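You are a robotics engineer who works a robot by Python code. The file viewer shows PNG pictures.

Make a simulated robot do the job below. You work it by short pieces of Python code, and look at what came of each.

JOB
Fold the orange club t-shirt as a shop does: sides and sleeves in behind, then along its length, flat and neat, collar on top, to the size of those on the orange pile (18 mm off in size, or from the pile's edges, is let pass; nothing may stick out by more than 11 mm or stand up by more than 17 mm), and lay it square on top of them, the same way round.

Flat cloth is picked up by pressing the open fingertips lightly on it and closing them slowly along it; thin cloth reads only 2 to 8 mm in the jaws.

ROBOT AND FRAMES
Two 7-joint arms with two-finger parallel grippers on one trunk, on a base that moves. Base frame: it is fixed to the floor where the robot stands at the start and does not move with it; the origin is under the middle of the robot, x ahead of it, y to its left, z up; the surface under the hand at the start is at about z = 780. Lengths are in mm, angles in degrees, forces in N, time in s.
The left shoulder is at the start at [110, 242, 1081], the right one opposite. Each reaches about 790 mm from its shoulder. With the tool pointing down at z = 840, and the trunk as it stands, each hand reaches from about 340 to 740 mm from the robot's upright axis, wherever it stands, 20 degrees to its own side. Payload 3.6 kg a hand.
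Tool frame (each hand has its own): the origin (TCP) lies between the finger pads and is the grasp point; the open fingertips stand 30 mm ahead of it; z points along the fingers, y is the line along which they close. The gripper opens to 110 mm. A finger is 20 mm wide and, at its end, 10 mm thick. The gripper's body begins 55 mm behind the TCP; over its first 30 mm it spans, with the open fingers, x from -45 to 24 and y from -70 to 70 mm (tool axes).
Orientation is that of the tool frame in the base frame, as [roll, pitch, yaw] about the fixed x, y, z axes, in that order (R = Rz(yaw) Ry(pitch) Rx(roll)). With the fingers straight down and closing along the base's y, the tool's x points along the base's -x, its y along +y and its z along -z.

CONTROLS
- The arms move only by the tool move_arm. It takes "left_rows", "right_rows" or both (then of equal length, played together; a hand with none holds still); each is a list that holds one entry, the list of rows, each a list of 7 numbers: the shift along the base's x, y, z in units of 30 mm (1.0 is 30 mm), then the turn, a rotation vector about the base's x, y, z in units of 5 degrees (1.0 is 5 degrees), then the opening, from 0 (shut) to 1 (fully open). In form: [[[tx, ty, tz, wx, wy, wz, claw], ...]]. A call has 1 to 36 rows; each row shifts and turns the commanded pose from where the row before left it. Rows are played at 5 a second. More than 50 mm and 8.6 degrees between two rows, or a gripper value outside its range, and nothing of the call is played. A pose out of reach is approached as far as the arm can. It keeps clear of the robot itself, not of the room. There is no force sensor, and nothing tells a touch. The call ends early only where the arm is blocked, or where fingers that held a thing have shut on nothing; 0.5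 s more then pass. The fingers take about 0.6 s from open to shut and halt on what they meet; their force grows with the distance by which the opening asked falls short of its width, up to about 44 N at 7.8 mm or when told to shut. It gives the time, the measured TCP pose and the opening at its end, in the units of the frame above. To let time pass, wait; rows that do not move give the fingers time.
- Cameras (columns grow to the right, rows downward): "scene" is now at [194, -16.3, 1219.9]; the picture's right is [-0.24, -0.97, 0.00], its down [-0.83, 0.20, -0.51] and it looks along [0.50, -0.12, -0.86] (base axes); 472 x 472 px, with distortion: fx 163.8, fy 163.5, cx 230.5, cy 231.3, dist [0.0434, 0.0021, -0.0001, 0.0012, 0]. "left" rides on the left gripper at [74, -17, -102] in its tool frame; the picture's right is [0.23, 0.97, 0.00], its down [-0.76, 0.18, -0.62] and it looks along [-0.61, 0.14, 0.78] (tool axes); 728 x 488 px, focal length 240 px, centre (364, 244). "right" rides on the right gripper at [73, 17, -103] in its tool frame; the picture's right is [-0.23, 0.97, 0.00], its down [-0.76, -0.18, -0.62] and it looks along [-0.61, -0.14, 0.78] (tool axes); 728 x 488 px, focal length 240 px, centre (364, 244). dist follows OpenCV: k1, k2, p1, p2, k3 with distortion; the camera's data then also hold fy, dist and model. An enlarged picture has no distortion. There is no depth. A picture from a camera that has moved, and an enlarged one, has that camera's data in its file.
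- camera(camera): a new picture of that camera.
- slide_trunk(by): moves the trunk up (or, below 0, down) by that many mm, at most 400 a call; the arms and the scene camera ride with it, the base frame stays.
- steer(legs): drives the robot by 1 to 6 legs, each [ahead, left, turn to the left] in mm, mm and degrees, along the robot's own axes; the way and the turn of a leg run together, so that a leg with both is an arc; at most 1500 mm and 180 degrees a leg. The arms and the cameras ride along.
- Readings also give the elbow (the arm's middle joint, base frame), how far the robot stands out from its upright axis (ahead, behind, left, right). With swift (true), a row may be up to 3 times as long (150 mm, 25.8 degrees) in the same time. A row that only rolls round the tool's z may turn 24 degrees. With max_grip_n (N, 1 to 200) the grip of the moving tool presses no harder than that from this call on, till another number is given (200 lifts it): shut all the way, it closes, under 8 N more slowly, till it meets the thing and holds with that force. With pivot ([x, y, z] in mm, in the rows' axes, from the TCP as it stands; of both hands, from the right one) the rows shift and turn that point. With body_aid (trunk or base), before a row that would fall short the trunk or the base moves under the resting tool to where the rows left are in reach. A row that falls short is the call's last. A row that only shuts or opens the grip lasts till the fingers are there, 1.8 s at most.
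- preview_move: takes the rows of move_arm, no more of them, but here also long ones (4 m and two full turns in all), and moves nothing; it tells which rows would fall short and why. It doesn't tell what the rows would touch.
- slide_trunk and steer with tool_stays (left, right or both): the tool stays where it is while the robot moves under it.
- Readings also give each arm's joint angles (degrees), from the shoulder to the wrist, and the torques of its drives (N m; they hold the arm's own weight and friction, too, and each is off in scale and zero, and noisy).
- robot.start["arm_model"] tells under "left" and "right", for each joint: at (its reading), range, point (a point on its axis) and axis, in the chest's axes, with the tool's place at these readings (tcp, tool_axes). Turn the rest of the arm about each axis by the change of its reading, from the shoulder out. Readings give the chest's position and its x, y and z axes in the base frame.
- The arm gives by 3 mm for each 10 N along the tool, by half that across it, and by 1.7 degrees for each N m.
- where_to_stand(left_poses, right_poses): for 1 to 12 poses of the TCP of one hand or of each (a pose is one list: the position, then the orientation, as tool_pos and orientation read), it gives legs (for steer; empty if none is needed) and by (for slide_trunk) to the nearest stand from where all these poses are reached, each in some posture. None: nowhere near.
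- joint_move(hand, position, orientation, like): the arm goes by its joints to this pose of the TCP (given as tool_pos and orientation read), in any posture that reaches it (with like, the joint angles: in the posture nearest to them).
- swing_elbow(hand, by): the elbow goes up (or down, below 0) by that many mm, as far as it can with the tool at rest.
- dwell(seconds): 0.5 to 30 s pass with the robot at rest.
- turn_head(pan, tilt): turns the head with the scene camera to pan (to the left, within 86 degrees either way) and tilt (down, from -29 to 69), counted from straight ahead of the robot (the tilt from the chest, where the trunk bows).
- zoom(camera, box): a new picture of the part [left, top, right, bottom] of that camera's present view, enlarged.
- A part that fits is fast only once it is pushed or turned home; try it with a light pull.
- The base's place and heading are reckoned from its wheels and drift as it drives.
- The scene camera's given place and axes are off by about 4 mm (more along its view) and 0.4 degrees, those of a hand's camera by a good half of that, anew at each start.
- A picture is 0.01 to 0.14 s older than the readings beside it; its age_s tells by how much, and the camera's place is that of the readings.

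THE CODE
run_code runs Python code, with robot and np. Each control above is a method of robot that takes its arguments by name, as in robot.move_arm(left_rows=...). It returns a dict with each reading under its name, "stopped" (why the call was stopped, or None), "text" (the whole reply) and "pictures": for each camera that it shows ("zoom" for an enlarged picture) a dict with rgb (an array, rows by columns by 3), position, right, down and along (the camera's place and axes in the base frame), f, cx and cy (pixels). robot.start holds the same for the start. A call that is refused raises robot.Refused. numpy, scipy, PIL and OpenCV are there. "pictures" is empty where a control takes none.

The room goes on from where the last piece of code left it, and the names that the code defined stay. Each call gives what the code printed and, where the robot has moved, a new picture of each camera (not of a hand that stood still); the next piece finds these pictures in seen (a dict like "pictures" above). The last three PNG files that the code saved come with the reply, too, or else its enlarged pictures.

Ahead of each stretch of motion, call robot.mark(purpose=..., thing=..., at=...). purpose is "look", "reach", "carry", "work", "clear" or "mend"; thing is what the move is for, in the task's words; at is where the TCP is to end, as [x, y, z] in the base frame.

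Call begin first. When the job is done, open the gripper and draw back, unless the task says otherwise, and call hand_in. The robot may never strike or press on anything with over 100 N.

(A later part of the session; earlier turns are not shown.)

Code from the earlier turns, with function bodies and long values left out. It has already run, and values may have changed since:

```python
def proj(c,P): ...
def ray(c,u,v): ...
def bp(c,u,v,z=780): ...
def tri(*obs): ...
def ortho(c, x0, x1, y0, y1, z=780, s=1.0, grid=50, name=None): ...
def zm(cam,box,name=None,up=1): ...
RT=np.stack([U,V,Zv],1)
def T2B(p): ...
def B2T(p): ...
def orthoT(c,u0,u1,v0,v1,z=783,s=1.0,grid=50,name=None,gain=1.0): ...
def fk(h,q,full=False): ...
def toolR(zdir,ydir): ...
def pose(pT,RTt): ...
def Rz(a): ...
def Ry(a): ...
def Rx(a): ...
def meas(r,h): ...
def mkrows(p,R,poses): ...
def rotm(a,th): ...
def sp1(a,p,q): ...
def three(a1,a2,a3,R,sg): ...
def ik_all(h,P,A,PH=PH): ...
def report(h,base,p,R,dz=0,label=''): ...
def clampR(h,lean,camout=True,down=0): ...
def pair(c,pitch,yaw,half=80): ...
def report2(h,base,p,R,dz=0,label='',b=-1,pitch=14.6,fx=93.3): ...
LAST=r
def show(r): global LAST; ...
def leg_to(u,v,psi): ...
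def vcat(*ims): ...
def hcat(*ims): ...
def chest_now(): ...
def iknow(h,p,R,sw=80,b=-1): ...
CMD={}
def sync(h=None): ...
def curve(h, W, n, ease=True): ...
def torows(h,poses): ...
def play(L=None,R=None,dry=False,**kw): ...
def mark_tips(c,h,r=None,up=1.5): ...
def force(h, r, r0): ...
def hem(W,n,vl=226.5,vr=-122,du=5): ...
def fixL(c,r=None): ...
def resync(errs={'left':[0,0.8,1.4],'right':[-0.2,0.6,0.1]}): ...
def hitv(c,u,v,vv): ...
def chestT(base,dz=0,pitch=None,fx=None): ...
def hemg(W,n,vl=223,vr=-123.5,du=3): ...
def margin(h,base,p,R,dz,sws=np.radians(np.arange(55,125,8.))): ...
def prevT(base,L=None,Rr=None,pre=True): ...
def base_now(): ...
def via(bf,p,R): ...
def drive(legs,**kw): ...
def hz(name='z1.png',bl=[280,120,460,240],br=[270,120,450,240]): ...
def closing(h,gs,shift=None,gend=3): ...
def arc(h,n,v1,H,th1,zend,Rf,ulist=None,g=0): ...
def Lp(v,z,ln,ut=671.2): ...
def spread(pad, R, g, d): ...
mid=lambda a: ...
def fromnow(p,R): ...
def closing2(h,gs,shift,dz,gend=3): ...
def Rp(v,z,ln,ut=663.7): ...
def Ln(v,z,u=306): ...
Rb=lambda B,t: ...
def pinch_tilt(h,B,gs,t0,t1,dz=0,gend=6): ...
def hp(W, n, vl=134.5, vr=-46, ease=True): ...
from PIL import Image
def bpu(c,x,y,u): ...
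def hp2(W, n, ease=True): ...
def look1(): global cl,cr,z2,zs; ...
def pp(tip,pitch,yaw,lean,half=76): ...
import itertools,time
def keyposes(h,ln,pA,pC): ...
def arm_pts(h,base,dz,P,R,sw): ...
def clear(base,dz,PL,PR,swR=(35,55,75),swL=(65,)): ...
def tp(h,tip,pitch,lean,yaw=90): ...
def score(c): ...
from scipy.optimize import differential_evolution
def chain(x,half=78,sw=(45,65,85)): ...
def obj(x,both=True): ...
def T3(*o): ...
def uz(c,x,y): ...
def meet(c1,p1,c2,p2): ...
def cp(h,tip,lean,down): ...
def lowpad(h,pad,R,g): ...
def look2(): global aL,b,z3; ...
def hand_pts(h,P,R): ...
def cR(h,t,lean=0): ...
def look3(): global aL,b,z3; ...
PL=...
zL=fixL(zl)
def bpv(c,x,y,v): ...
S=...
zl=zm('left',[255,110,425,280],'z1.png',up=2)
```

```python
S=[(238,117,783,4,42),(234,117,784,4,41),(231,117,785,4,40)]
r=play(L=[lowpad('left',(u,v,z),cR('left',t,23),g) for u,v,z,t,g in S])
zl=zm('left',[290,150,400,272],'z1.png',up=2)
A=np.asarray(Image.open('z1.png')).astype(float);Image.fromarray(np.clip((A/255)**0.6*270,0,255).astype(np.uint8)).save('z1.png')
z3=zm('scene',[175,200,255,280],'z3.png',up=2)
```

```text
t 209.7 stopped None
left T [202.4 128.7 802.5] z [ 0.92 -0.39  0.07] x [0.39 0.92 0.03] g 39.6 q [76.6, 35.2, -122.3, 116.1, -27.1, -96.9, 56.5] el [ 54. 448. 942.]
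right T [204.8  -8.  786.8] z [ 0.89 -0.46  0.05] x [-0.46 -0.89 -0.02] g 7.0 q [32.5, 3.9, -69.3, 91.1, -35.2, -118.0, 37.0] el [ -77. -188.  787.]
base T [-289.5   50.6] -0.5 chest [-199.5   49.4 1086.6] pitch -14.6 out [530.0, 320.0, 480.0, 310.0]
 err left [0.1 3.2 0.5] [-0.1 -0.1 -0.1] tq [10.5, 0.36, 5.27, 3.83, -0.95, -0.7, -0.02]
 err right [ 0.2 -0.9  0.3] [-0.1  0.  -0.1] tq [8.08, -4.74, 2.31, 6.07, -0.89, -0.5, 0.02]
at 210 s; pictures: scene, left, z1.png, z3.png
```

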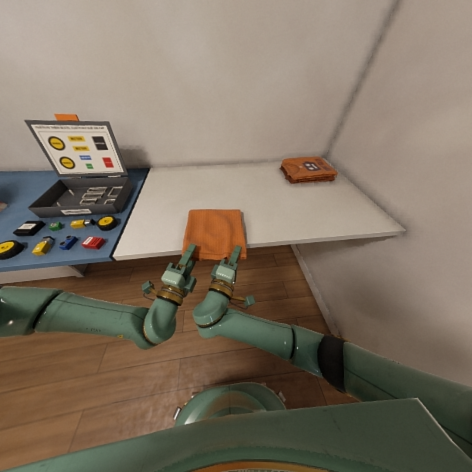

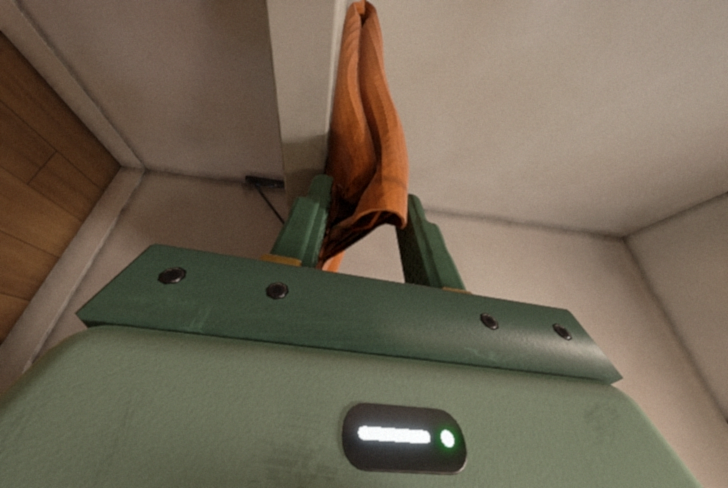

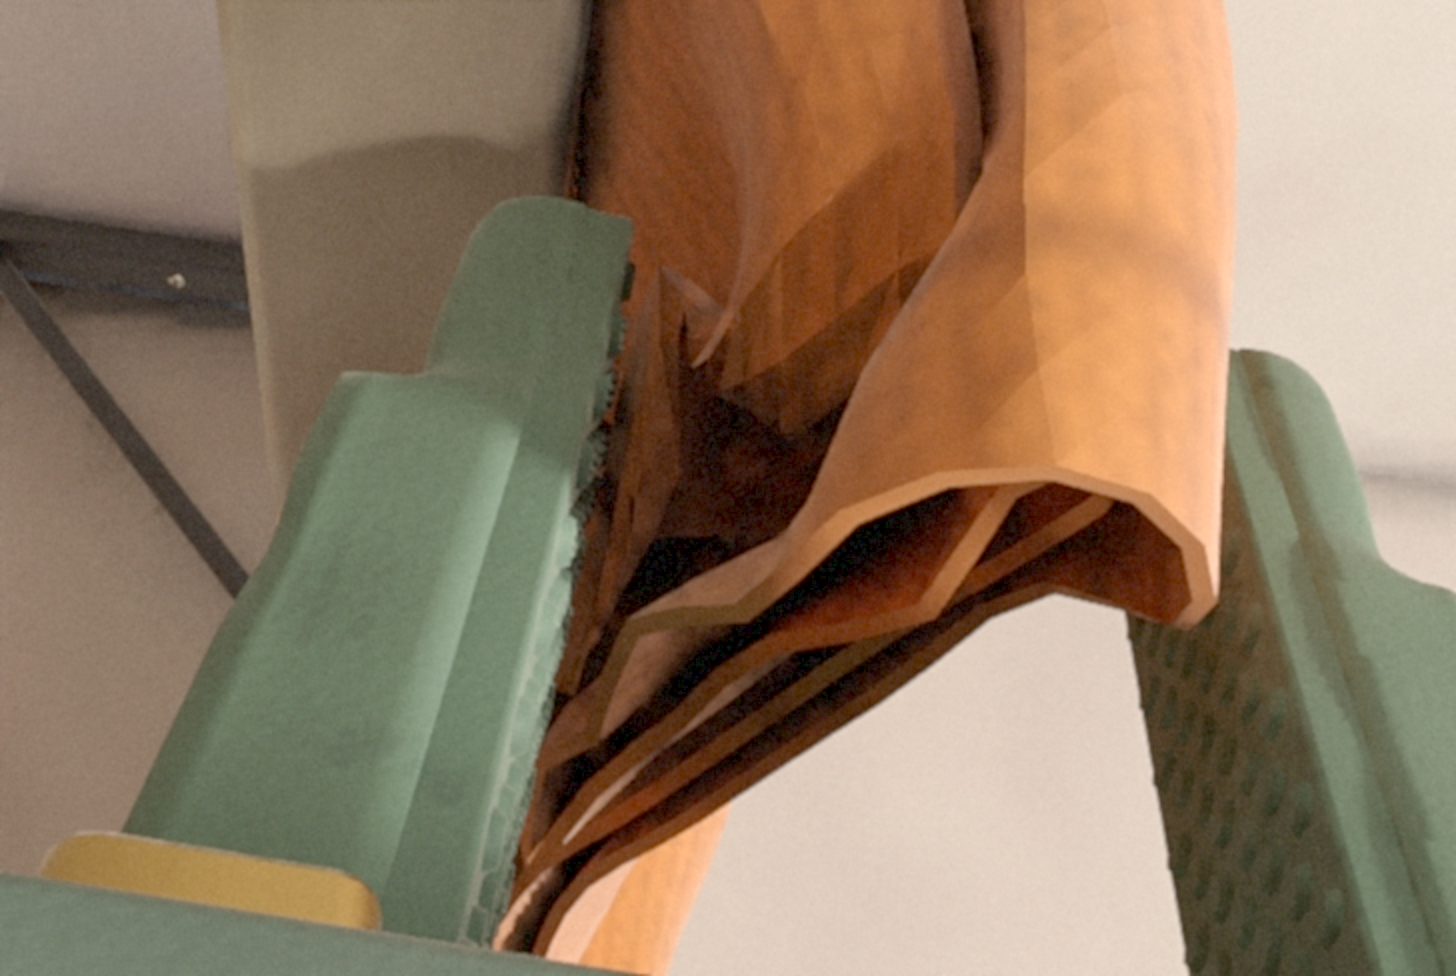

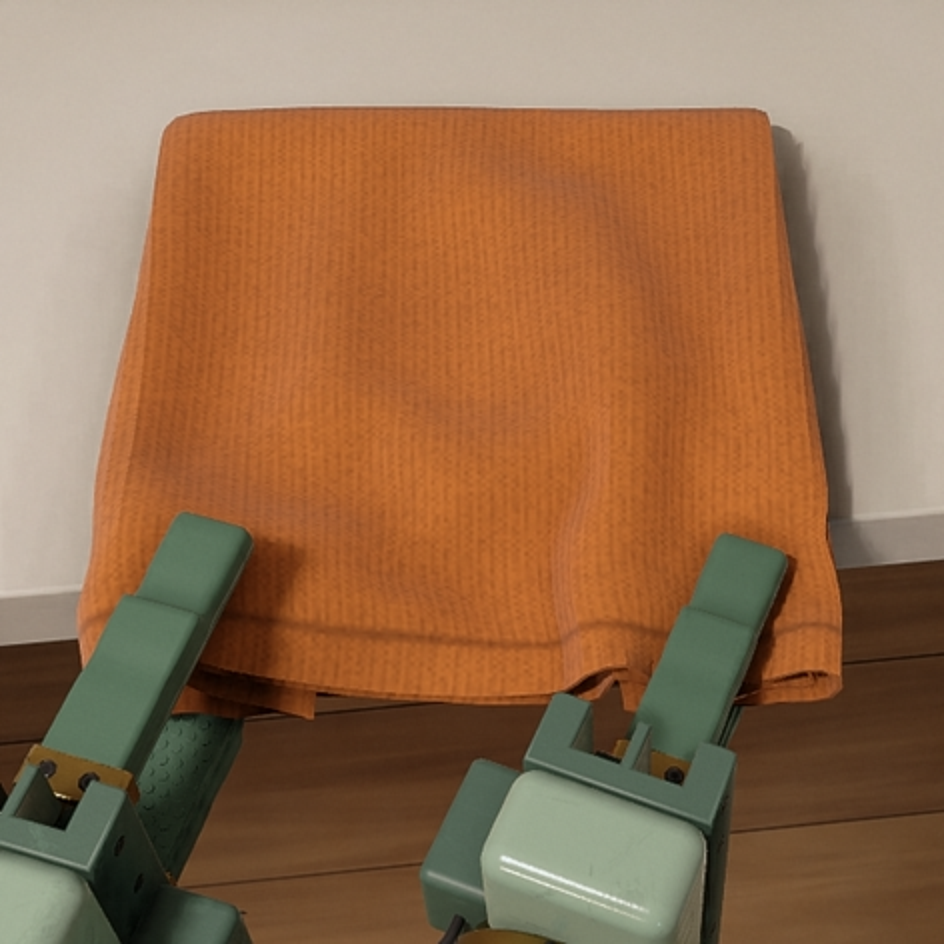

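```python
robot.mark(purpose='reach',thing='orange club t-shirt (collar end, all layers)',at=list(T2B([203,128,789]).round()))
PL=[lowpad('left',(231,117,z),cR('left',t,23),g) for z,t,g in ((785,4,31),(785,3,21),(785,3,12))]
pc=PL[-1][0]-[0,0,2];PL+=[(pc,PL[-1][1],0)]*2
r=play(L=PL)
zl=zm('left',[290,110,420,272],'z1.png',up=2)
z3=zm('scene',[175,200,255,280],'z3.png',up=2)
orthoT(z3,170,520,-100,200,z=795,s=2.5,grid=25,name='o.png')
```

```text
t 211.0 stopped None
left T [203.2 128.8 787.3] z [ 0.92 -0.39  0.05] x [0.39 0.92 0.02] g 7.2 q [75.2, 34.5, -122.2, 113.7, -27.7, -95.9, 57.5] el [ 52. 445. 935.]
right T [204.7  -8.  786.8] z [ 0.89 -0.46  0.05] x [-0.46 -0.89 -0.02] g 7.0 q [32.5, 3.9, -69.3, 91.1, -35.2, -118.0, 37.0] el [ -77. -188.  787.]
base T [-289.5   50.6] -0.5 chest [-199.5   49.5 1086.6] pitch -14.6 out [530.0, 320.0, 470.0, 310.0]
 err left [-0.2  3.3  0.8] [ 0. -0. -0.] tq [10.69, 0.84, 5.19, 3.91, -0.97, -0.68, -0.01]
 err right [ 0.1 -0.9  0.3] [-0.1  0.  -0.1] tq [8.19, -4.64, 2.07, 5.93, -0.9, -0.51, 0.02]
at 211 s; pictures: scene, left, z1.png, z3.png, o.png
```

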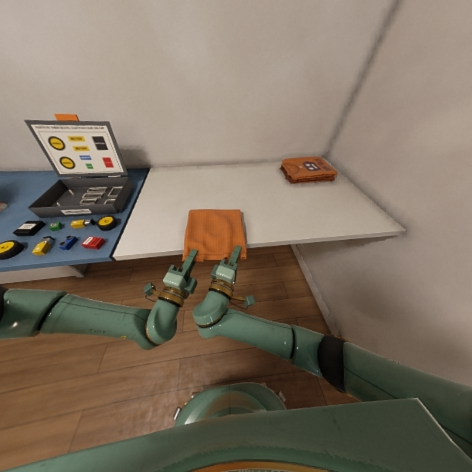

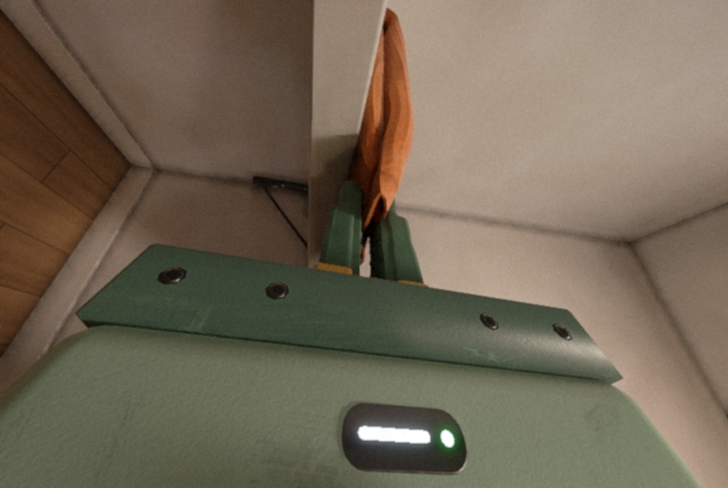

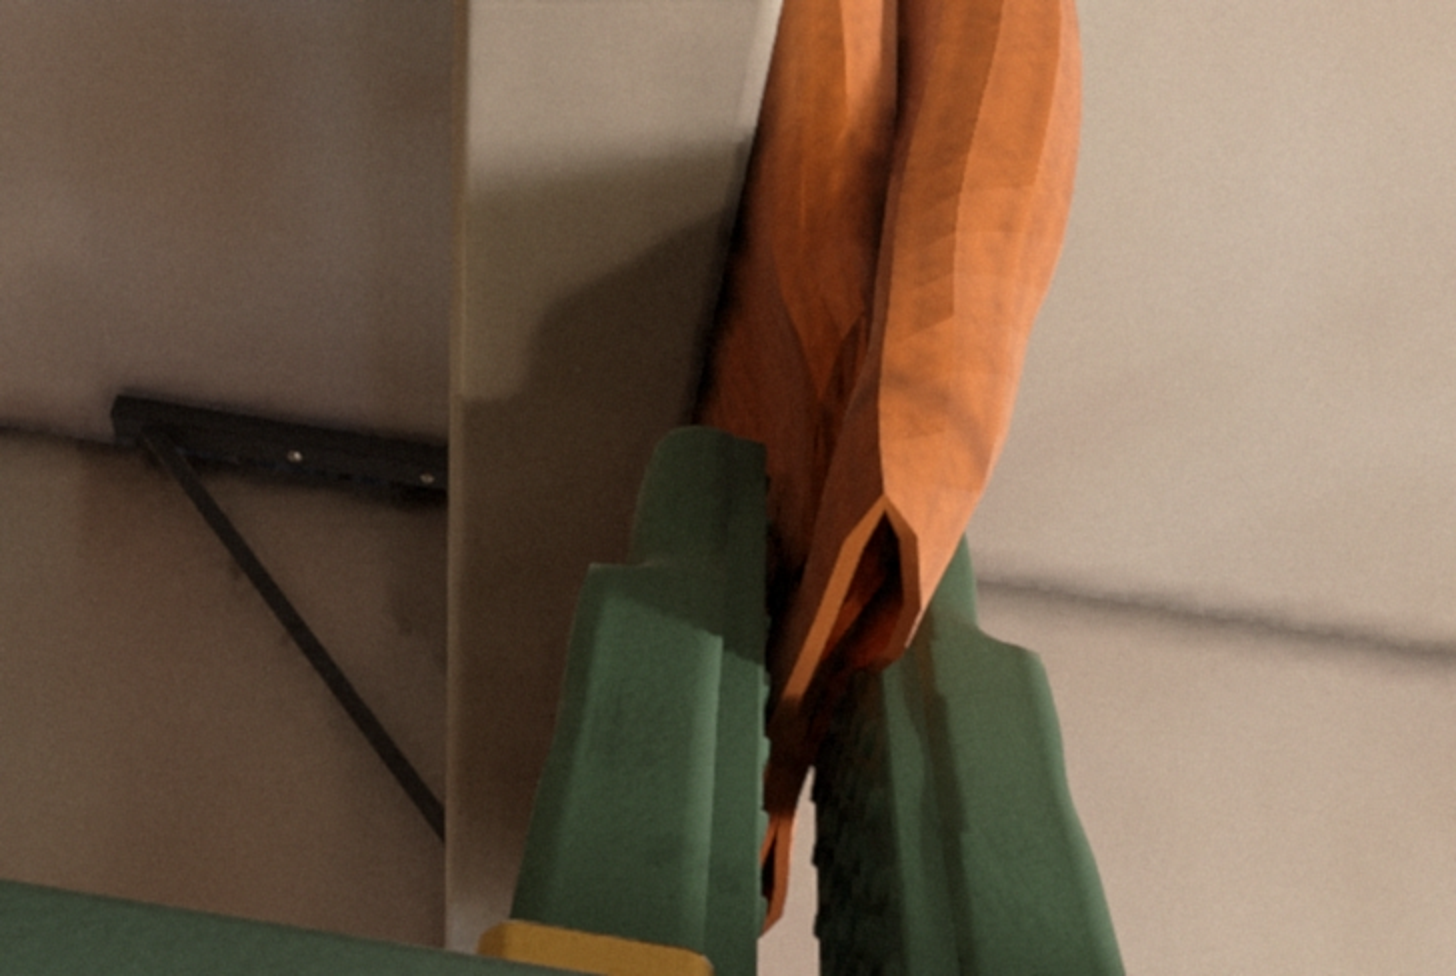

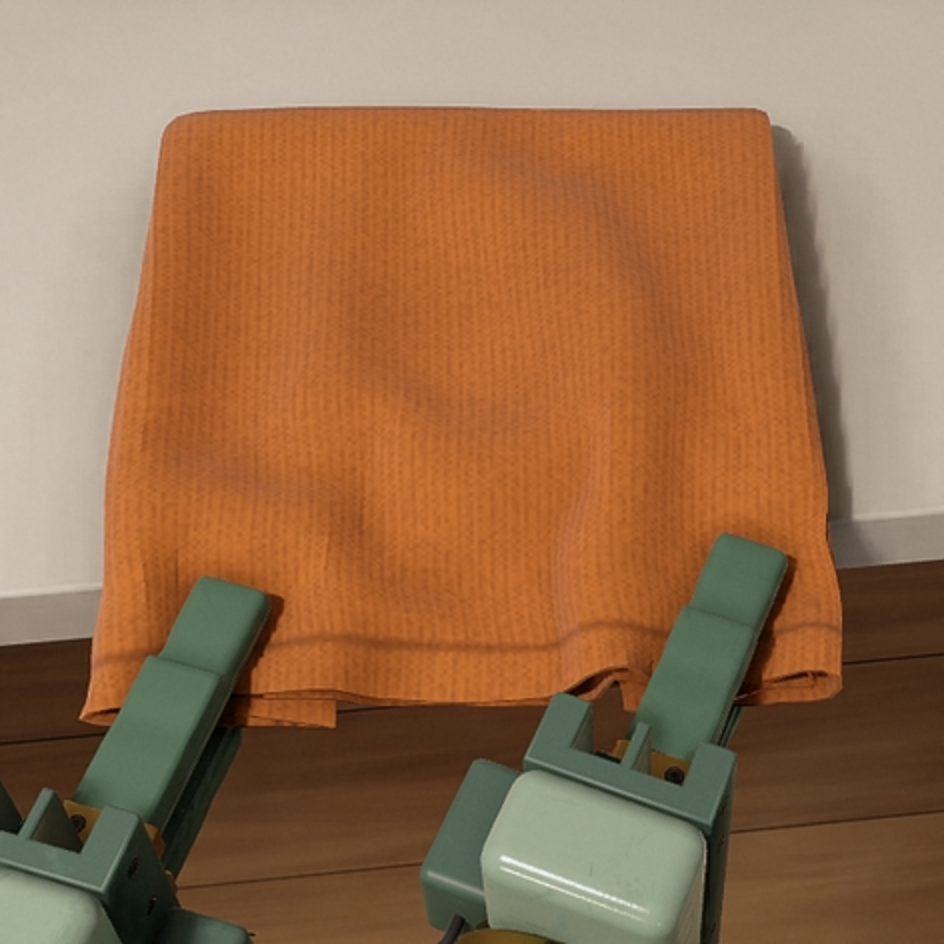

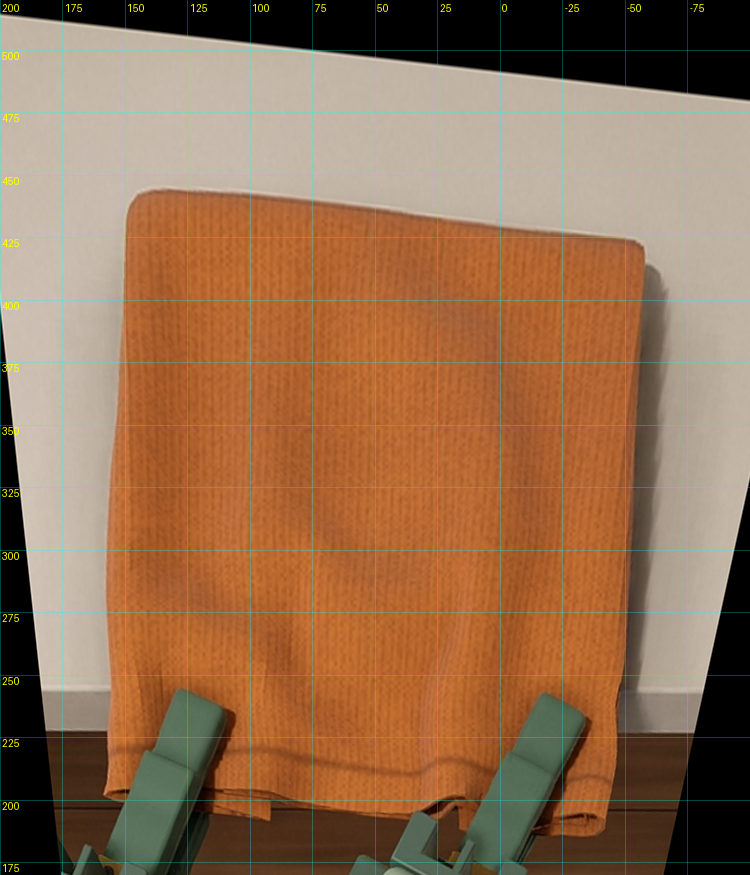

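```python
PHI=4.5
REL={h:Rz(PHI)@Ry(3)@CMD[h][1] for h in CMD}   # tool orientation in the packet frame (pitch 0 = flat, pointing to the fold)
LEN={'left':209.,'right':193.};LAT={'left':62.,'right':-75.}
RHO=16.
def hang(cf,yaw,pit,sq=0):
    # cf: fold centre of the hanging packet; returns TCP poses
    out={}
    for h in ('left','right'):
        al=np.radians(pit[h]-90);R=Rz(yaw)@Ry(pit[h])@REL[h]
        off=np.array([np.sign(al)*RHO*(1-np.cos(al)),LAT[h]-np.sign(LAT[h])*sq,LEN[h]-RHO*(abs(al)-np.sin(abs(al)))])
        out[h]=(np.array(cf,float)+Rz(yaw)@off-30*R[:,2],R)
    return out
def flat(cf,yaw,pit,zt):
    out={}
    for h in ('left','right'):
        R=Rz(yaw)@Ry(pit[h])@REL[h];tip=np.array(cf,float)+Rz(yaw)@[LEN[h]-6,LAT[h],0];tip[2]=zt
        out[h]=(tip-30*R[:,2],R)
    return out
def chain2(y,sw=(45,65,85)):
    bu,bv,ps,dz,pL,pR,pL2,pR2=y
    A=hang((701,-578,822),90,{'left':pL,'right':pR});C=flat((701,-576,822),90,{'left':pL2,'right':pR2},838)
    return [clear((bu,bv,ps),dz,X['left'],X['right'],sw) for X in (A,C)]
for sw in ((45,65,85),(70,90,110),(25,45)):
  for dzb in ((0,0.01),(-40,120)):
    def ob(y):
        c1,c2=chain2(y,sw);return -min(score(c1),score(c2),20)+0.2*max(0,y[4]-y[5]-25)+0.2*max(0,y[6]-y[7]-25)
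    o=differential_evolution(ob,[(30,68),(-280,-60),(-30,15),dzb,(140,195),(95,145),(135,160),(95,140)],seed=1,maxiter=60,popsize=8,tol=0.01,polish=False)
    print(sw,o.x.round(),round(-o.fun))
    for c in chain2(o.x,sw): print('  ',None if c is None else (c[0].T.round().astype(int).tolist(),round(c[1]),round(c[2]),round(c[3])))
```

```text
(45, 65, 85) [  67. -163.  -10.    0.  194.  127.  136.  105.] 7
   ([[17, 39, 54], [47, 38, 27], [28, 28, 28], [31, 38, 41]], 553, 563, 8)
   ([[17, 28, 39], [129, 103, 88], [28, 28, 28], [22, 27, 30]], 460, 562, 33)
(45, 65, 85) [  67. -163.  -10.   -2.  193.  126.  136.  106.] 6
   ([[17, 39, 54], [47, 39, 27], [28, 28, 28], [31, 37, 40]], 552, 564, 9)
   ([[15, 26, 37], [133, 107, 92], [28, 28, 28], [21, 26, 29]], 458, 564, 34)
(70, 90, 110) [  67. -169.  -10.    0.  192.  135.  136.   98.] 11
   ([[20, 35, 48], [41, 30, 34], [28, 28, 28], [38, 40, 40]], 547, 560, 10)
   ([[45, 50, 50], [81, 69, 70], [28, 28, 28], [30, 33, 32]], 456, 560, 34)
(70, 90, 110) [  68. -159.  -10.  -21.  192.  132.  137.  108.] 12
   ([[20, 35, 49], [41, 31, 34], [28, 28, 28], [38, 41, 40]], 540, 560, 10)
   ([[21, 33, 41], [104, 91, 90], [28, 28, 28], [26, 29, 29]], 446, 559, 34)
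(25, 45) [  64. -194.   -8.    0.  195.  116.  135.  100.] 5
   ([[18, 46], [28, 27], [28, 28], [29, 35]], 542, 563, 12)
   ([[17, 28], [111, 104], [28, 28], [15, 22]], 452, 559, 36)
(25, 45) [  68. -189.   -7.   27.  189.  116.  135.  100.] 5
   ([[17, 46], [27, 27], [28, 28], [30, 37]], 554, 561, 9)
   ([[23, 32], [119, 108], [28, 28], [17, 24]], 472, 563, 33)
at 211 s; pictures: none, as the robot has not moved
```

```python
def tipof(h): return CMD[h][0]+30*CMD[h][1][:,2]
M0=Rz(-PHI)@Ry(-3);c0=(tipof('left')+tipof('right'))/2
OFF={h:M0.T@(tipof(h)-c0) for h in CMD};print(c0,OFF)
def prs(c,yaw,pit,dl=(0,0,0),dr=(0,0,0)):
    # pair pose: tips' midpoint c; pit = pitch or (left, right); the tip offsets hang down once pitch passes 90
    pl,pr=(pit,pit) if np.isscalar(pit) else pit
    out={}
    for h,p,d in (('left',pl,dl),('right',pr,dr)):
        R=Rz(yaw)@Ry(p)@REL[h];tip=np.array(c,float)+Rz(yaw)@(Ry(min(p,90))@OFF[h]+np.array(d,float))
        out[h]=(tip-30*R[:,2],R)
    return out
def path(K,n,ease=True,g=0):
    return dict(L=curve('left',[(k['left'][0],k['left'][1],g) for k in K],n,ease),R=curve('right',[(k['right'][0],k['right'][1],g) for k in K],n,ease))
def path2(K,T,n,ease=True,g=0):
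    return dict(L=curve('left',[(k['left'][0],k['left'][1],g,t) for k,t in zip(K,T)],n,ease),R=curve('right',[(k['right'][0],k['right'][1],g,t) for k,t in zip(K,T)],n,ease))
K1=[prs((243,46,858),-4,25),prs((288,44,938),-3,55),prs((338,38,1008),0,80),prs((352,28,1050),6,92)]
b0=base_now()
for k in K1:
    c=clear(b0,0,k['left'],k['right'],(30,50,70));print(None if c is None else (c[0].T[[0,3]].round().astype(int).tolist(),round(c[1]),round(c[2]),round(c[3])))
play(**path2(K1,[1,2,3,3.6],20),dry=True)
S1=(60,-165,-10)
def rel(X,bf):
    return {h:via(bf,*X[h]) for h in X}
A=rel(hang((701,-578,850),90,{'left':190,'right':125}),S1)
print({h:(A[h][0].round(),A[h][1][:,2].round(2)) for h in A})
for k in (prs((365,-30,1060),35,(110,100)),prs((385,-110,1058),65,(145,112)),prs((400,-185,1052),88,(175,121)),A):
    c=clear(b0,0,k['left'],k['right'],(30,50,70,90));print(None if c is None else (c[0].T[[0,3]].round().astype(int).tolist(),round(c[1]),round(c[2]),round(c[3])))
```

```text
[231.13598426  46.55       787.94177721] {'left': array([-5.41585897, 67.03092183,  0.33390176]), 'right': array([  5.41585897, -67.03092183,  -0.33390176])}
([[18, 18, 18], [16, 14, -30]], 286, 389, 61)
([[18, 18, 18], [-30, -30, -30]], 365, 440, 52)
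([[18, 18, 18], [-30, -30, -30]], 510, 556, 35)
None
PREVIEW right hand would fall short: row 11, 12, 13, 14, 15, 16, 17, 18, 19 (row 11: the arm would meet the robot's body; short by 21.0 mm and 6.0 degrees; no clear posture reaches the last pose from here; it does with the base 100.0 mm ahead and 0.0 to the left; it does with the tool turned by [-4.0, -27.0, 12.0] degrees about the base axes; with body_aid the robot looks for a place from which the rows are in reach)
{'left': (array([ 333., -217., 1042.]), array([ 0.47, -0.87,  0.16])), 'right': (array([ 470., -222., 1065.]), array([ 0.46, -0.46, -0.76]))}
None
None
([[4, 9, 16, 23], [17, 21, 25, 27]], 518, 594, 21)
([[-2, 18, 35, 47], [22, 29, 33, 35]], 546, 579, 10)
at 211 s; pictures: scene
```

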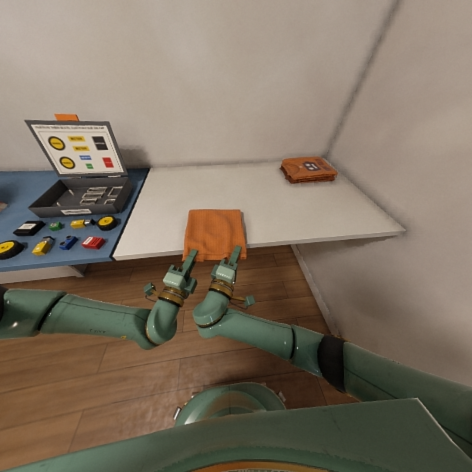

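```python
def sc2(X,base=b0,sw=(40,60)):
    c=clear(base,0,X['left'],X['right'],sw)
    if c is None: return -60
    r,DL,DR,mL=c
    return min(r[:,0].min()+5,r[:,3].min(),mL,(585-DL)/2,(585-DR)/2)
for z,(u,v) in ((860,(245,46)),(940,(285,40)),(1020,(320,30)),(1040,(330,-30)),(1040,(340,-90)),(1040,(360,-150))):
    print('z',z,u,v)
    for yaw in (0,15,30,45,60,75,90):
        print('  yaw',yaw,[round(sc2(prs((u,v,z),yaw,p))) for p in (0,15,30,45,60,75,90,105,120)],[round(sc2(prs((u,v,z),yaw,(p+40,p)))) for p in (45,60,75,90,105,120)])
```

```text
z 860 245 46
  yaw 0 [23, 22, -2, -30, -30, -30, -30, -30, -30] [-30, -30, -30, -30, -60, -60]
  yaw 15 [23, 23, 23, 11, -30, -30, -30, -30, -30] [11, -30, -30, -30, -30, -30]
  yaw 30 [23, 23, 7, -5, 5, -30, -30, -30, -30] [29, 11, -30, -30, -30, -30]
  yaw 45 [-1, -30, -30, -30, -30, -5, -30, -30, -30] [20, 27, -3, -30, -30, -30]
  yaw 60 [-30, -30, -30, -30, -30, -30, -30, -30, -30] [-1, 30, 15, -30, -30, -30]
  yaw 75 [-30, -30, -30, -30, -30, -30, -10, -30, -30] [-30, 25, 23, 4, -30, -30]
  yaw 90 [-42, -30, -30, -30, -30, -30, -30, -36, -49] [-30, 10, 24, 15, 0, -30]
z 940 285 40
  yaw 0 [23, 19, -30, -30, -30, -30, -30, -30, -60] [-30, -30, -30, -60, -60, -60]
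  yaw 15 [23, 23, 23, -1, -30, -30, -30, -30, -60] [-1, -30, -30, -30, -30, -60]
  yaw 30 [23, 17, -30, -30, -30, -30, -30, -30, -60] [24, -7, -30, -30, -30, -60]
  yaw 45 [5, -30, -30, -30, -30, -30, -30, -30, -60] [8, 17, -30, -30, -30, -60]
  yaw 60 [-30, -30, -30, -30, -30, -30, -30, -30, -11] [-30, 27, 6, -30, -30, -7]
  yaw 75 [-30, -30, -30, -30, -30, -30, -30, -30, -37] [-30, 14, 19, -4, -30, -30]
  yaw 90 [-35, -30, -30, -30, -30, -30, -30, -45, -51] [-30, -8, 21, 9, -3, -8]
z 1020 320 30
  yaw 0 [19, 15, -30, -30, -30, -30, -30, -60, -60] [-30, -30, -60, -60, -60, -60]
  yaw 15 [23, 23, 19, -10, -30, -30, -30, -60, -60] [-10, -30, -30, -60, -60, -60]
  yaw 30 [23, 12, -30, -30, -30, -30, -30, -60, -60] [15, -30, -30, -30, -60, -60]
  yaw 45 [10, -30, -30, -30, -30, -30, -30, -60, -60] [-6, 12, -30, -30, -60, -60]
  yaw 60 [-30, -30, -30, -30, -30, -30, -30, -11, -60] [-30, 18, 5, -30, -5, -60]
  yaw 75 [-30, -30, -30, -30, -30, -30, -30, -32, -60] [-30, 3, 17, 3, 1, -60]
  yaw 90 [-30, -30, -30, -30, -30, -30, -36, -44, -47] [-30, -30, 18, 10, 2, -5]
z 1040 330 -30
  yaw 0 [23, 20, -30, -30, -30, -30, -30, -60, -60] [-30, -30, -60, -60, -60, -60]
  yaw 15 [23, 23, 23, -30, -30, -30, -30, -60, -60] [-30, -30, -30, -60, -60, -60]
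  yaw 30 [17, 14, -30, -30, -30, -30, -30, -30, -60] [12, -30, -30, -30, -30, -60]
  yaw 45 [7, -30, -30, -30, -30, -30, -30, -30, -60] [-10, 13, -30, -30, -30, -60]
  yaw 60 [-30, -30, -30, -30, -30, -30, -30, -30, -60] [-30, 15, 3, -30, -30, -60]
  yaw 75 [-30, -30, -30, -30, -30, -30, -30, -43, -45] [-30, 3, 16, -6, -30, -6]
  yaw 90 [-60, -60, -60, -60, -30, -30, -43, -49, -56] [-30, -30, 21, 7, -3, -17]
z 1040 340 -90
  yaw 0 [23, 23, 4, -30, -30, -30, -30, -60, -60] [-30, -60, -60, -60, -60, -60]
  yaw 15 [19, 16, 14, 4, -30, -30, -30, -60, -60] [4, -30, -60, -60, -60, -60]
  yaw 30 [8, 5, 4, -2, 0, -30, -30, -30, -60] [13, 0, -30, -60, -60, -60]
  yaw 45 [-4, -6, -30, -30, -30, -30, -30, -30, -60] [9, 15, -30, -30, -30, -60]
  yaw 60 [-18, -19, -30, -30, -30, -30, -30, -31, -60] [-4, 12, 11, -30, -30, -60]
  yaw 75 [-60, -60, -60, -60, -30, -30, -31, -49, -51] [-30, 7, 17, 0, -30, -8]
  yaw 90 [-60, -60, -60, -60, -60, -26, -44, -50, -59] [-9, 1, 11, 10, -8, -25]
z 1040 360 -150
  yaw 0 [19, 17, 14, -13, -30, -30, -60, -60, -60] [-60, -60, -60, -60, -60, -60]
  yaw 15 [9, 6, 5, 4, -8, -30, -60, -60, -60] [-8, -60, -60, -60, -60, -60]
  yaw 30 [-3, -5, -5, -5, -3, -30, -30, -60, -60] [0, -60, -60, -60, -60, -60]
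  yaw 45 [-18, -18, -17, -15, -11, -6, -30, -16, -60] [-3, -2, -5, -30, -60, -60]
  yaw 60 [-60, -60, -60, -60, -60, -15, -17, -36, -60] [-9, 0, 8, 6, 0, -60]
  yaw 75 [-60, -60, -60, -60, -60, -60, -34, -47, -51] [-60, -5, 5, 15, 5, -8]
  yaw 90 [-60, -60, -60, -60, -60, -60, -60, -56, -67] [-60, -12, 0, 6, -12, -28]
at 211 s; pictures: none, as the robot has not moved
```

```python
import heapq
t0=time.time()
Y=list(range(0,91,15));PRs=list(range(15,126,10));TW=[0,16,32,48,64];U=[280,320,360,400];V=[40,-20,-80,-140,-200]
Gd={}
for idx in itertools.product(range(len(Y)),range(len(PRs)),range(len(TW)),range(len(U)),range(len(V))):
    y,p,t,u,v=Y[idx[0]],PRs[idx[1]],TW[idx[2]],U[idx[3]],V[idx[4]]
    if p>40+y*1.1 or p<y*0.5-10: continue
    Gd[idx]=sc2(prs((u,v,1030),y,(p+t,p)),sw=(50,70))
print(len(Gd),time.time()-t0)
def search(minm):
    st=(0,0,0,1,0);goal=(6,11,4,3,4)
    pq=[(0,st,None)];done={}
    while pq:
        c,s,par=heapq.heappop(pq)
        if s in done: continue
        done[s]=par
        if s==goal: break
        for d in itertools.product((0,1),(0,1),(-1,0,1),(-1,0,1),(-1,0,1)):
            n=tuple(np.add(s,d))
            if n in done or n not in Gd or (Gd[n]<minm and n!=goal): continue
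            w=np.linalg.norm(np.array(d)*[15,10,10,10,15])
            heapq.heappush(pq,(c+w*(1+TW[n[2]]/60+max(0,22-Gd[n])/10),n,s))
    if goal not in done: return None
    o=[goal]
    while done[o[-1]] is not None: o.append(done[o[-1]])
    return o[::-1]
for m in (14,10,6):
    o=search(m)
    if o:
        for s in o: print(Y[s[0]],PRs[s[1]]+TW[s[2]],PRs[s[1]],U[s[3]],V[s[4]],round(Gd[s]))
        break
    print(m,'none')
```

```text
5000 9.657857418060303
14 none
0 15 15 320 40 6
15 25 25 360 -20 23
15 35 35 360 -20 23
15 45 45 400 -20 23
30 71 55 400 -20 21
45 97 65 360 -20 25
60 107 75 360 -20 25
75 117 85 360 -80 19
90 143 95 360 -140 19
90 169 105 360 -200 19
90 179 115 360 -200 12
90 189 125 400 -200 1
at 211 s; pictures: none, as the robot has not moved
```

```python
K1=[prs((243,44,858),-3,8),prs((283,34,940),2,16),prs((335,10,1012),9,24),prs((372,-14,1042),16,37)]
print([round(sc2(k)) for k in K1])
robot.mark(purpose='carry',thing='orange club t-shirt',at=list(T2B((K1[-1]['left'][0]+K1[-1]['right'][0])/2).round()))
r=play(**path2(K1,[1,2,3,3.7],20))
if r:
    z3=zm('scene',[180,130,300,250],'z3.png',up=2)
```

```text
[23, 21, 21, 23]
t 215.5 stopped None
left T [ 325.3   55.3 1063.7] z [ 0.81 -0.1  -0.57] x [-0.02  0.98 -0.19] g 7.2 q [114.3, 18.1, -84.4, 102.9, 78.9, -102.7, 34.5] el [ 123.  358. 1136.]
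right T [ 370.5  -73.4 1054.6] z [ 0.82 -0.17 -0.55] x [-0.04 -0.97  0.23] g 7.0 q [69.2, -6.2, -22.9, 99.7, 32.4, -130.7, -32.8] el [  85. -150.  925.]
base T [-289.6   50.7] -0.5 chest [-199.2   49.4 1086.3] pitch -14.6 out [700.0, 320.0, 370.0, 300.0]
 err left [0.2 3.2 1.1] [ 0.  0. -0.] tq [14.25, 0.44, 7.97, -0.52, -0.92, -0.2, 0.01]
 err right [ 0.5 -1.  -0.6] [-0.2 -0.3  0.1] tq [15.5, -1.58, 1.5, 4.49, -0.42, 0.25, 0.02]
at 216 s; pictures: scene, right, left, z3.png
```

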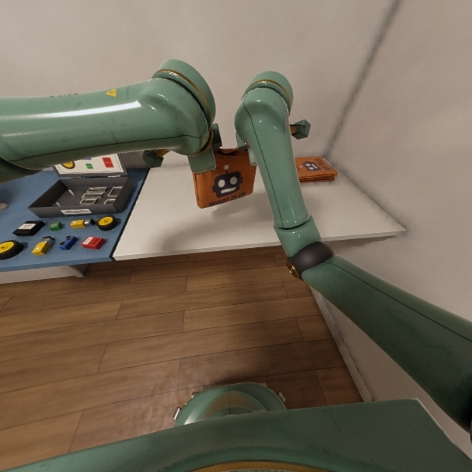

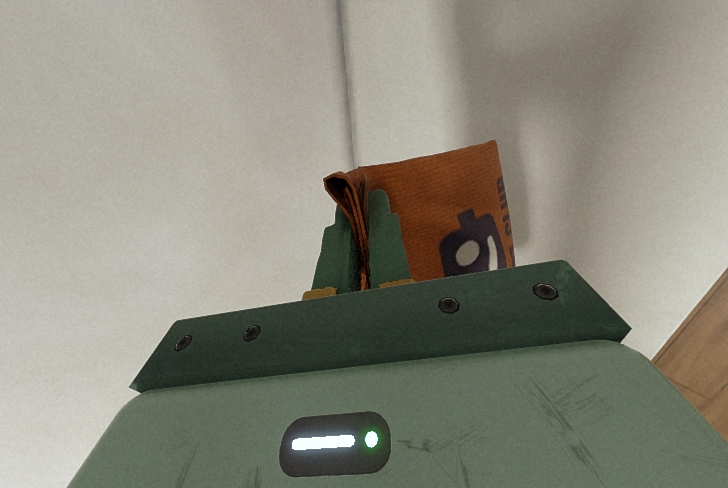

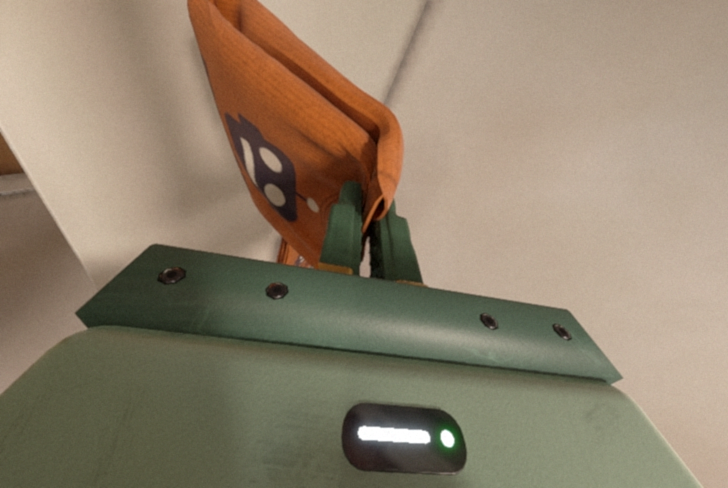

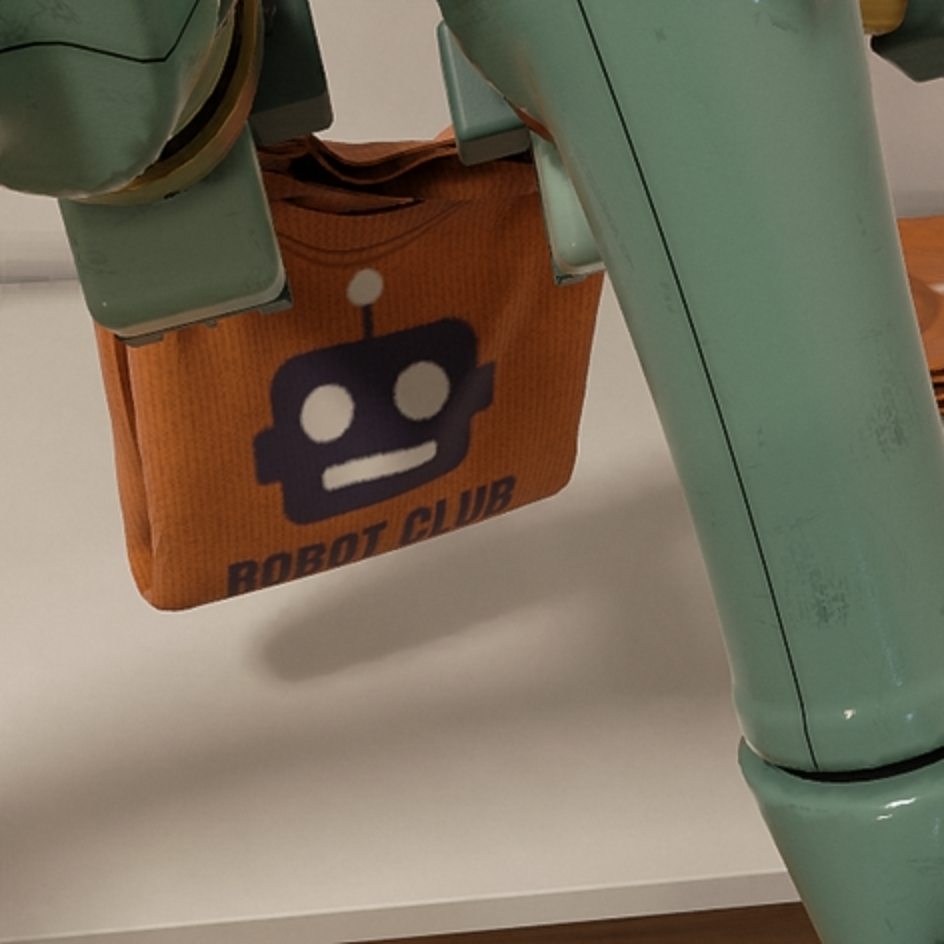

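```python
cr=seen['right'];cl=fixL(seen['left'])
pR_,res=T3((cr,496,141),(z3,571/2,484/2));print('right corner',pR_,res)
pL_,res=T3((cl,190,3),(z3,148/2,604/2));print('left corner',pL_,res)
pe,res=T3((cl,270,159),(z3,327/2,413/2));print('left eye',pe,res)
pe2,res=T3((cl,275,195),(z3,421/2,391/2),(cr,467,254));print('right eye',pe2,res)
pa,res=T3((cl,312,205),(z3,366/2,288/2));print('antenna',pa,res)
Mi=Rz(-16);cc=(tipof('left')+tipof('right'))/2
for n,p in (('tipL',tipof('left')),('tipR',tipof('right')),('cL',pL_),('cR',pR_),('eL',pe),('eR',pe2),('ant',pa)): print(n,(Mi@(p-cc)).round(1))
def hg(c,yaw,pl,pr,sq=0):
    return hang(np.array(c,float)-Rz(yaw)@[0,-6.5,201],yaw,{'left':pl,'right':pr},sq)
X=hg((372,-14,1042),16,37,37);print({h:(X[h][0]-CMD[h][0]).round(1) for h in X})
```

```text
right corner [404.8 -97.7 885.2] [1.9 1.9]
left corner [333.4  92.8 893.9] [1.1 1.1]
left eye [359.   18.1 955.5] [3.8 3.8]
right eye [370.5 -21.6 955.3] [3.  3.5 1. ]
antenna [ 3.717e+02 -2.000e-01  9.987e+02] [3.3 3.3]
tipL [-4.1 67.   3.5]
tipR [  4.1 -67.   -3.5]
cL [  -7.7  113.3 -148.1]
cR [   8.5  -89.5 -156.8]
eL [ -3.6  34.4 -86.5]
eR [ -3.5  -6.9 -86.7]
ant [  3.5  13.3 -43.3]
{'left': array([-2.6,  0.8,  2.5]), 'right': array([-9.7, -4.3, -6.5])}
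at 216 s; pictures: none, as the robot has not moved
```

```python
def bpx(c,x,y,xp,yaw=16):
    Mi=Rz(-yaw);d=Mi@RT.T@ray(c,x,y);p=Mi@(B2T(c['position'])-cc);return (p+d*(xp-p[0])/d[0]).round(1)
for xp in (0,10,20,30,40):
    print(xp,'R',bpx(cr,496,141,xp),'L',bpx(cl,190,3,xp),'sR',bpx(z3,571/2,484/2,xp),'sL',bpx(z3,148/2,604/2,xp))
print(B2T(cl['position']),B2T(cr['position']),B2T(z3['position']),cc)
zl=zm('left',[150,0,430,270],'z1.png',up=2)
zr=zm('right',[310,110,550,290],'z2.png',up=2)
```

```text
0 R [   0.   -90.4 -145.2] L [   0.   106.9 -164.5] sR [   0.   -82.4 -148.3] sL [   0.   113.2 -154.8]
10 R [  10.   -90.8 -162.4] L [  10.    99.5 -187.2] sR [  10.   -88.5 -156.3] sL [  10.   111.6 -163. ]
20 R [  20.   -91.3 -179.6] L [  20.    92.1 -209.9] sR [  20.   -94.7 -164.3] sL [  20.   110.1 -171.2]
30 R [  30.   -91.7 -196.9] L [  30.    84.7 -232.6] sR [  30.  -100.8 -172.4] sL [  30.   108.6 -179.4]
40 R [  40.   -92.1 -214.1] L [  40.    77.3 -255.4] sR [  40.  -106.9 -180.4] sL [  40.   107.1 -187.6]
[ 230.56803707  130.47050234 1095.95404498] [ 274.16314337 -130.38815444 1114.2       ] [ -83.83023392   39.79210828 1234.        ] [ 372.  -14. 1042.]
at 216 s; pictures: z1.png, z2.png
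```

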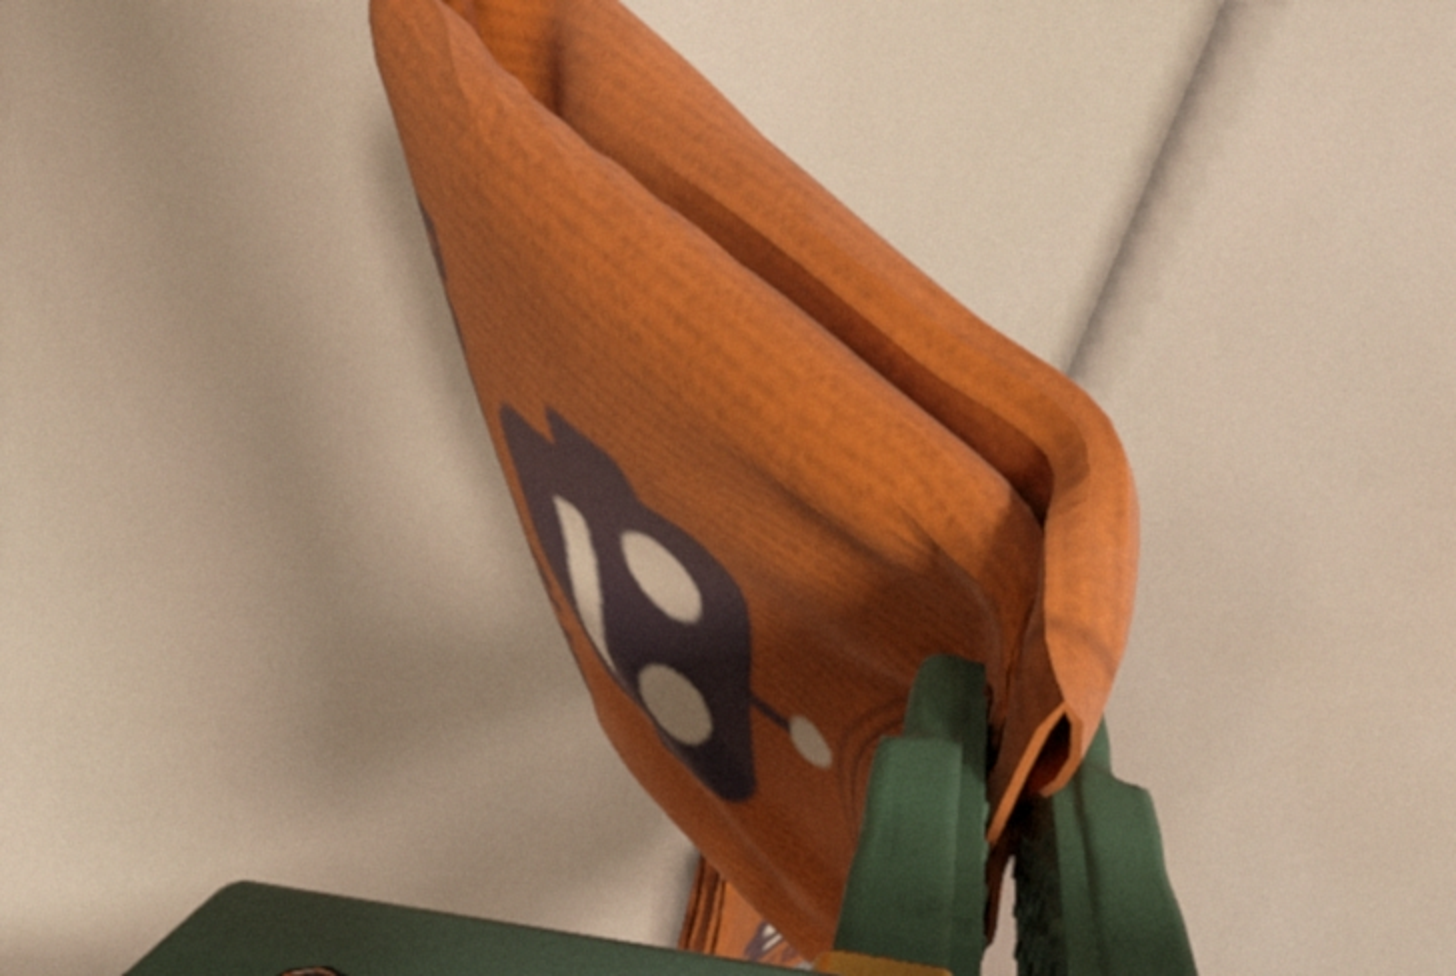

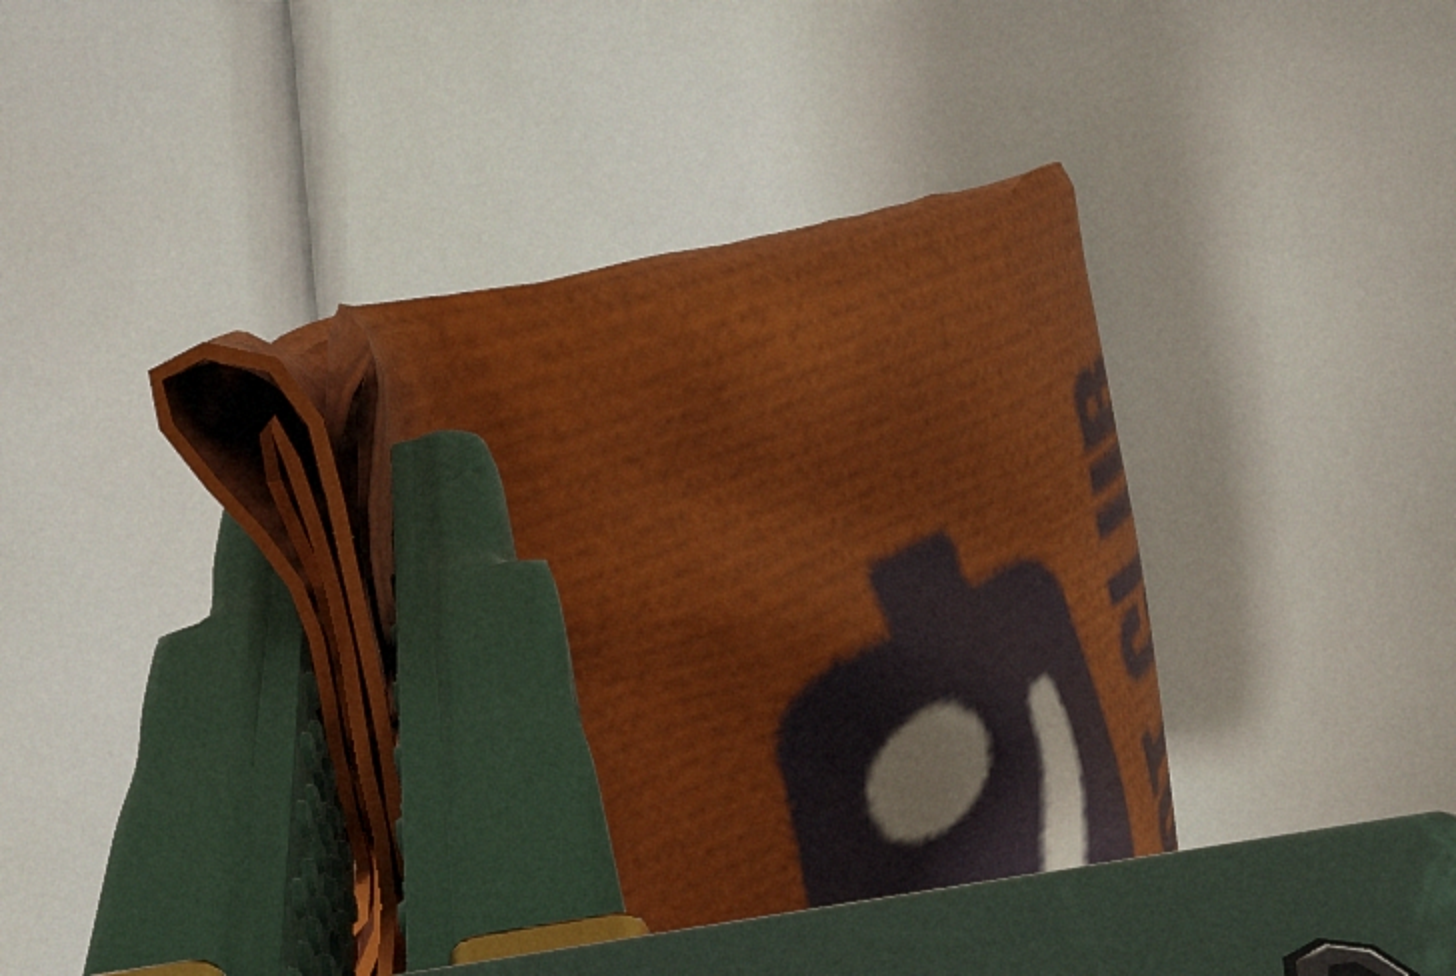

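```python
LAT={'left':55.5,'right':-79.5};LEN={'left':207.,'right':195.}
def hg(c,yaw,pl,pr,sq=0):
    return hang(np.array(c,float)-Rz(yaw)@[0,-12,201],yaw,{'left':pl,'right':pr},sq)
K2=[hg((388,-20,1040),30,68,54),hg((370,-24,1038),45,94,65),hg((360,-40,1036),60,108,76),hg((360,-85,1036),75,122,86),hg((360,-138,1038),87,145,97),hg((364,-185,1044),90,170,108)]
print([round(sc2(k)) for k in K2],[round(sc2(k,sw=(15,30))) for k in K2])
P=path(K2,28)
print([round(sc2({'left':l[:2],'right':r_[:2]})) for l,r_ in zip(P['L'],P['R'])])
play(**P,dry=True)
```

```text
[19, 22, 19, 17, 15, 12] [12, 13, 11, 10, 2, 10]
[23, 25, 24, 23, 21, 20, 19, 20, 20, 21, 22, 21, 20, 20, 19, 18, 18, 18, 16, 17, 16, 16, 15, 15, 13, 12, 12, 12]
PREVIEW every row is in reach
at 216 s; pictures: scene
```

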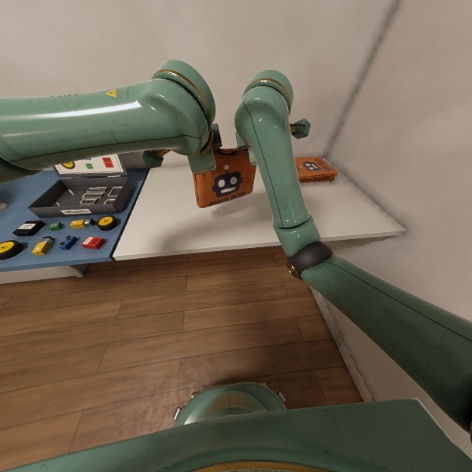

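```python
robot.mark(purpose='carry',thing='orange club t-shirt',at=list(T2B((K2[-1]['left'][0]+K2[-1]['right'][0])/2).round()))
r=play(**P)
def swivel(h,r=None):
    r=r or LAST
    c,C=B2T(r['chest position']),RT.T@np.array(r['chest axes']).T
    p,R=meas(r,h);p=B2T(p);R=RT.T@R;sw=np.radians(np.arange(-40,181,2.))
    o=ik_all(h,C.T@(p-c),C.T@R,sw)
    if o is None: return None
    d=np.linalg.norm((C@o['elbow'].T).T+c-B2T(r[h+'_elbow']),axis=1);return np.degrees(sw[d.argmin()]).round(),d.min().round(),round(o['D'])
print(swivel('left'),swivel('right'))
```

```text
t 222.9 stopped None
left T [ 286.6 -141.3 1049.1] z [ 0.32 -0.93 -0.17] x [-0.95 -0.32 -0.05] g 6.7 q [89.6, 7.1, -70.6, 86.5, 72.1, -30.1, 103.4] el [ 126.  299. 1011.]
right T [ 420.1 -175.8 1064. ] z [ 0.38 -0.28 -0.88] x [0.92 0.12 0.36] g 7.0 q [95.1, 2.7, -22.9, 57.0, 68.7, -152.3, -112.0] el [ 129. -199. 1057.]
base T [-289.5   50.6] -0.5 chest [-199.4   49.3 1086.8] pitch -14.6 out [760.0, 320.0, 320.0, 310.0]
 err left [-0.4  2.5  0.7] [0.2 0.2 0.2] tq [15.55, -1.72, 8.45, 2.63, -0.07, 0.87, 0.03]
 err right [ 0.1 -0.1 -0.3] [0.  0.3 0.3] tq [19.71, 0.62, 1.92, 4.85, -0.38, -0.17, -0.03]
(np.float64(84.0), np.float64(2.0), 478) (np.float64(30.0), np.float64(2.0), 556)
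at 223 s; pictures: scene, right, left
```

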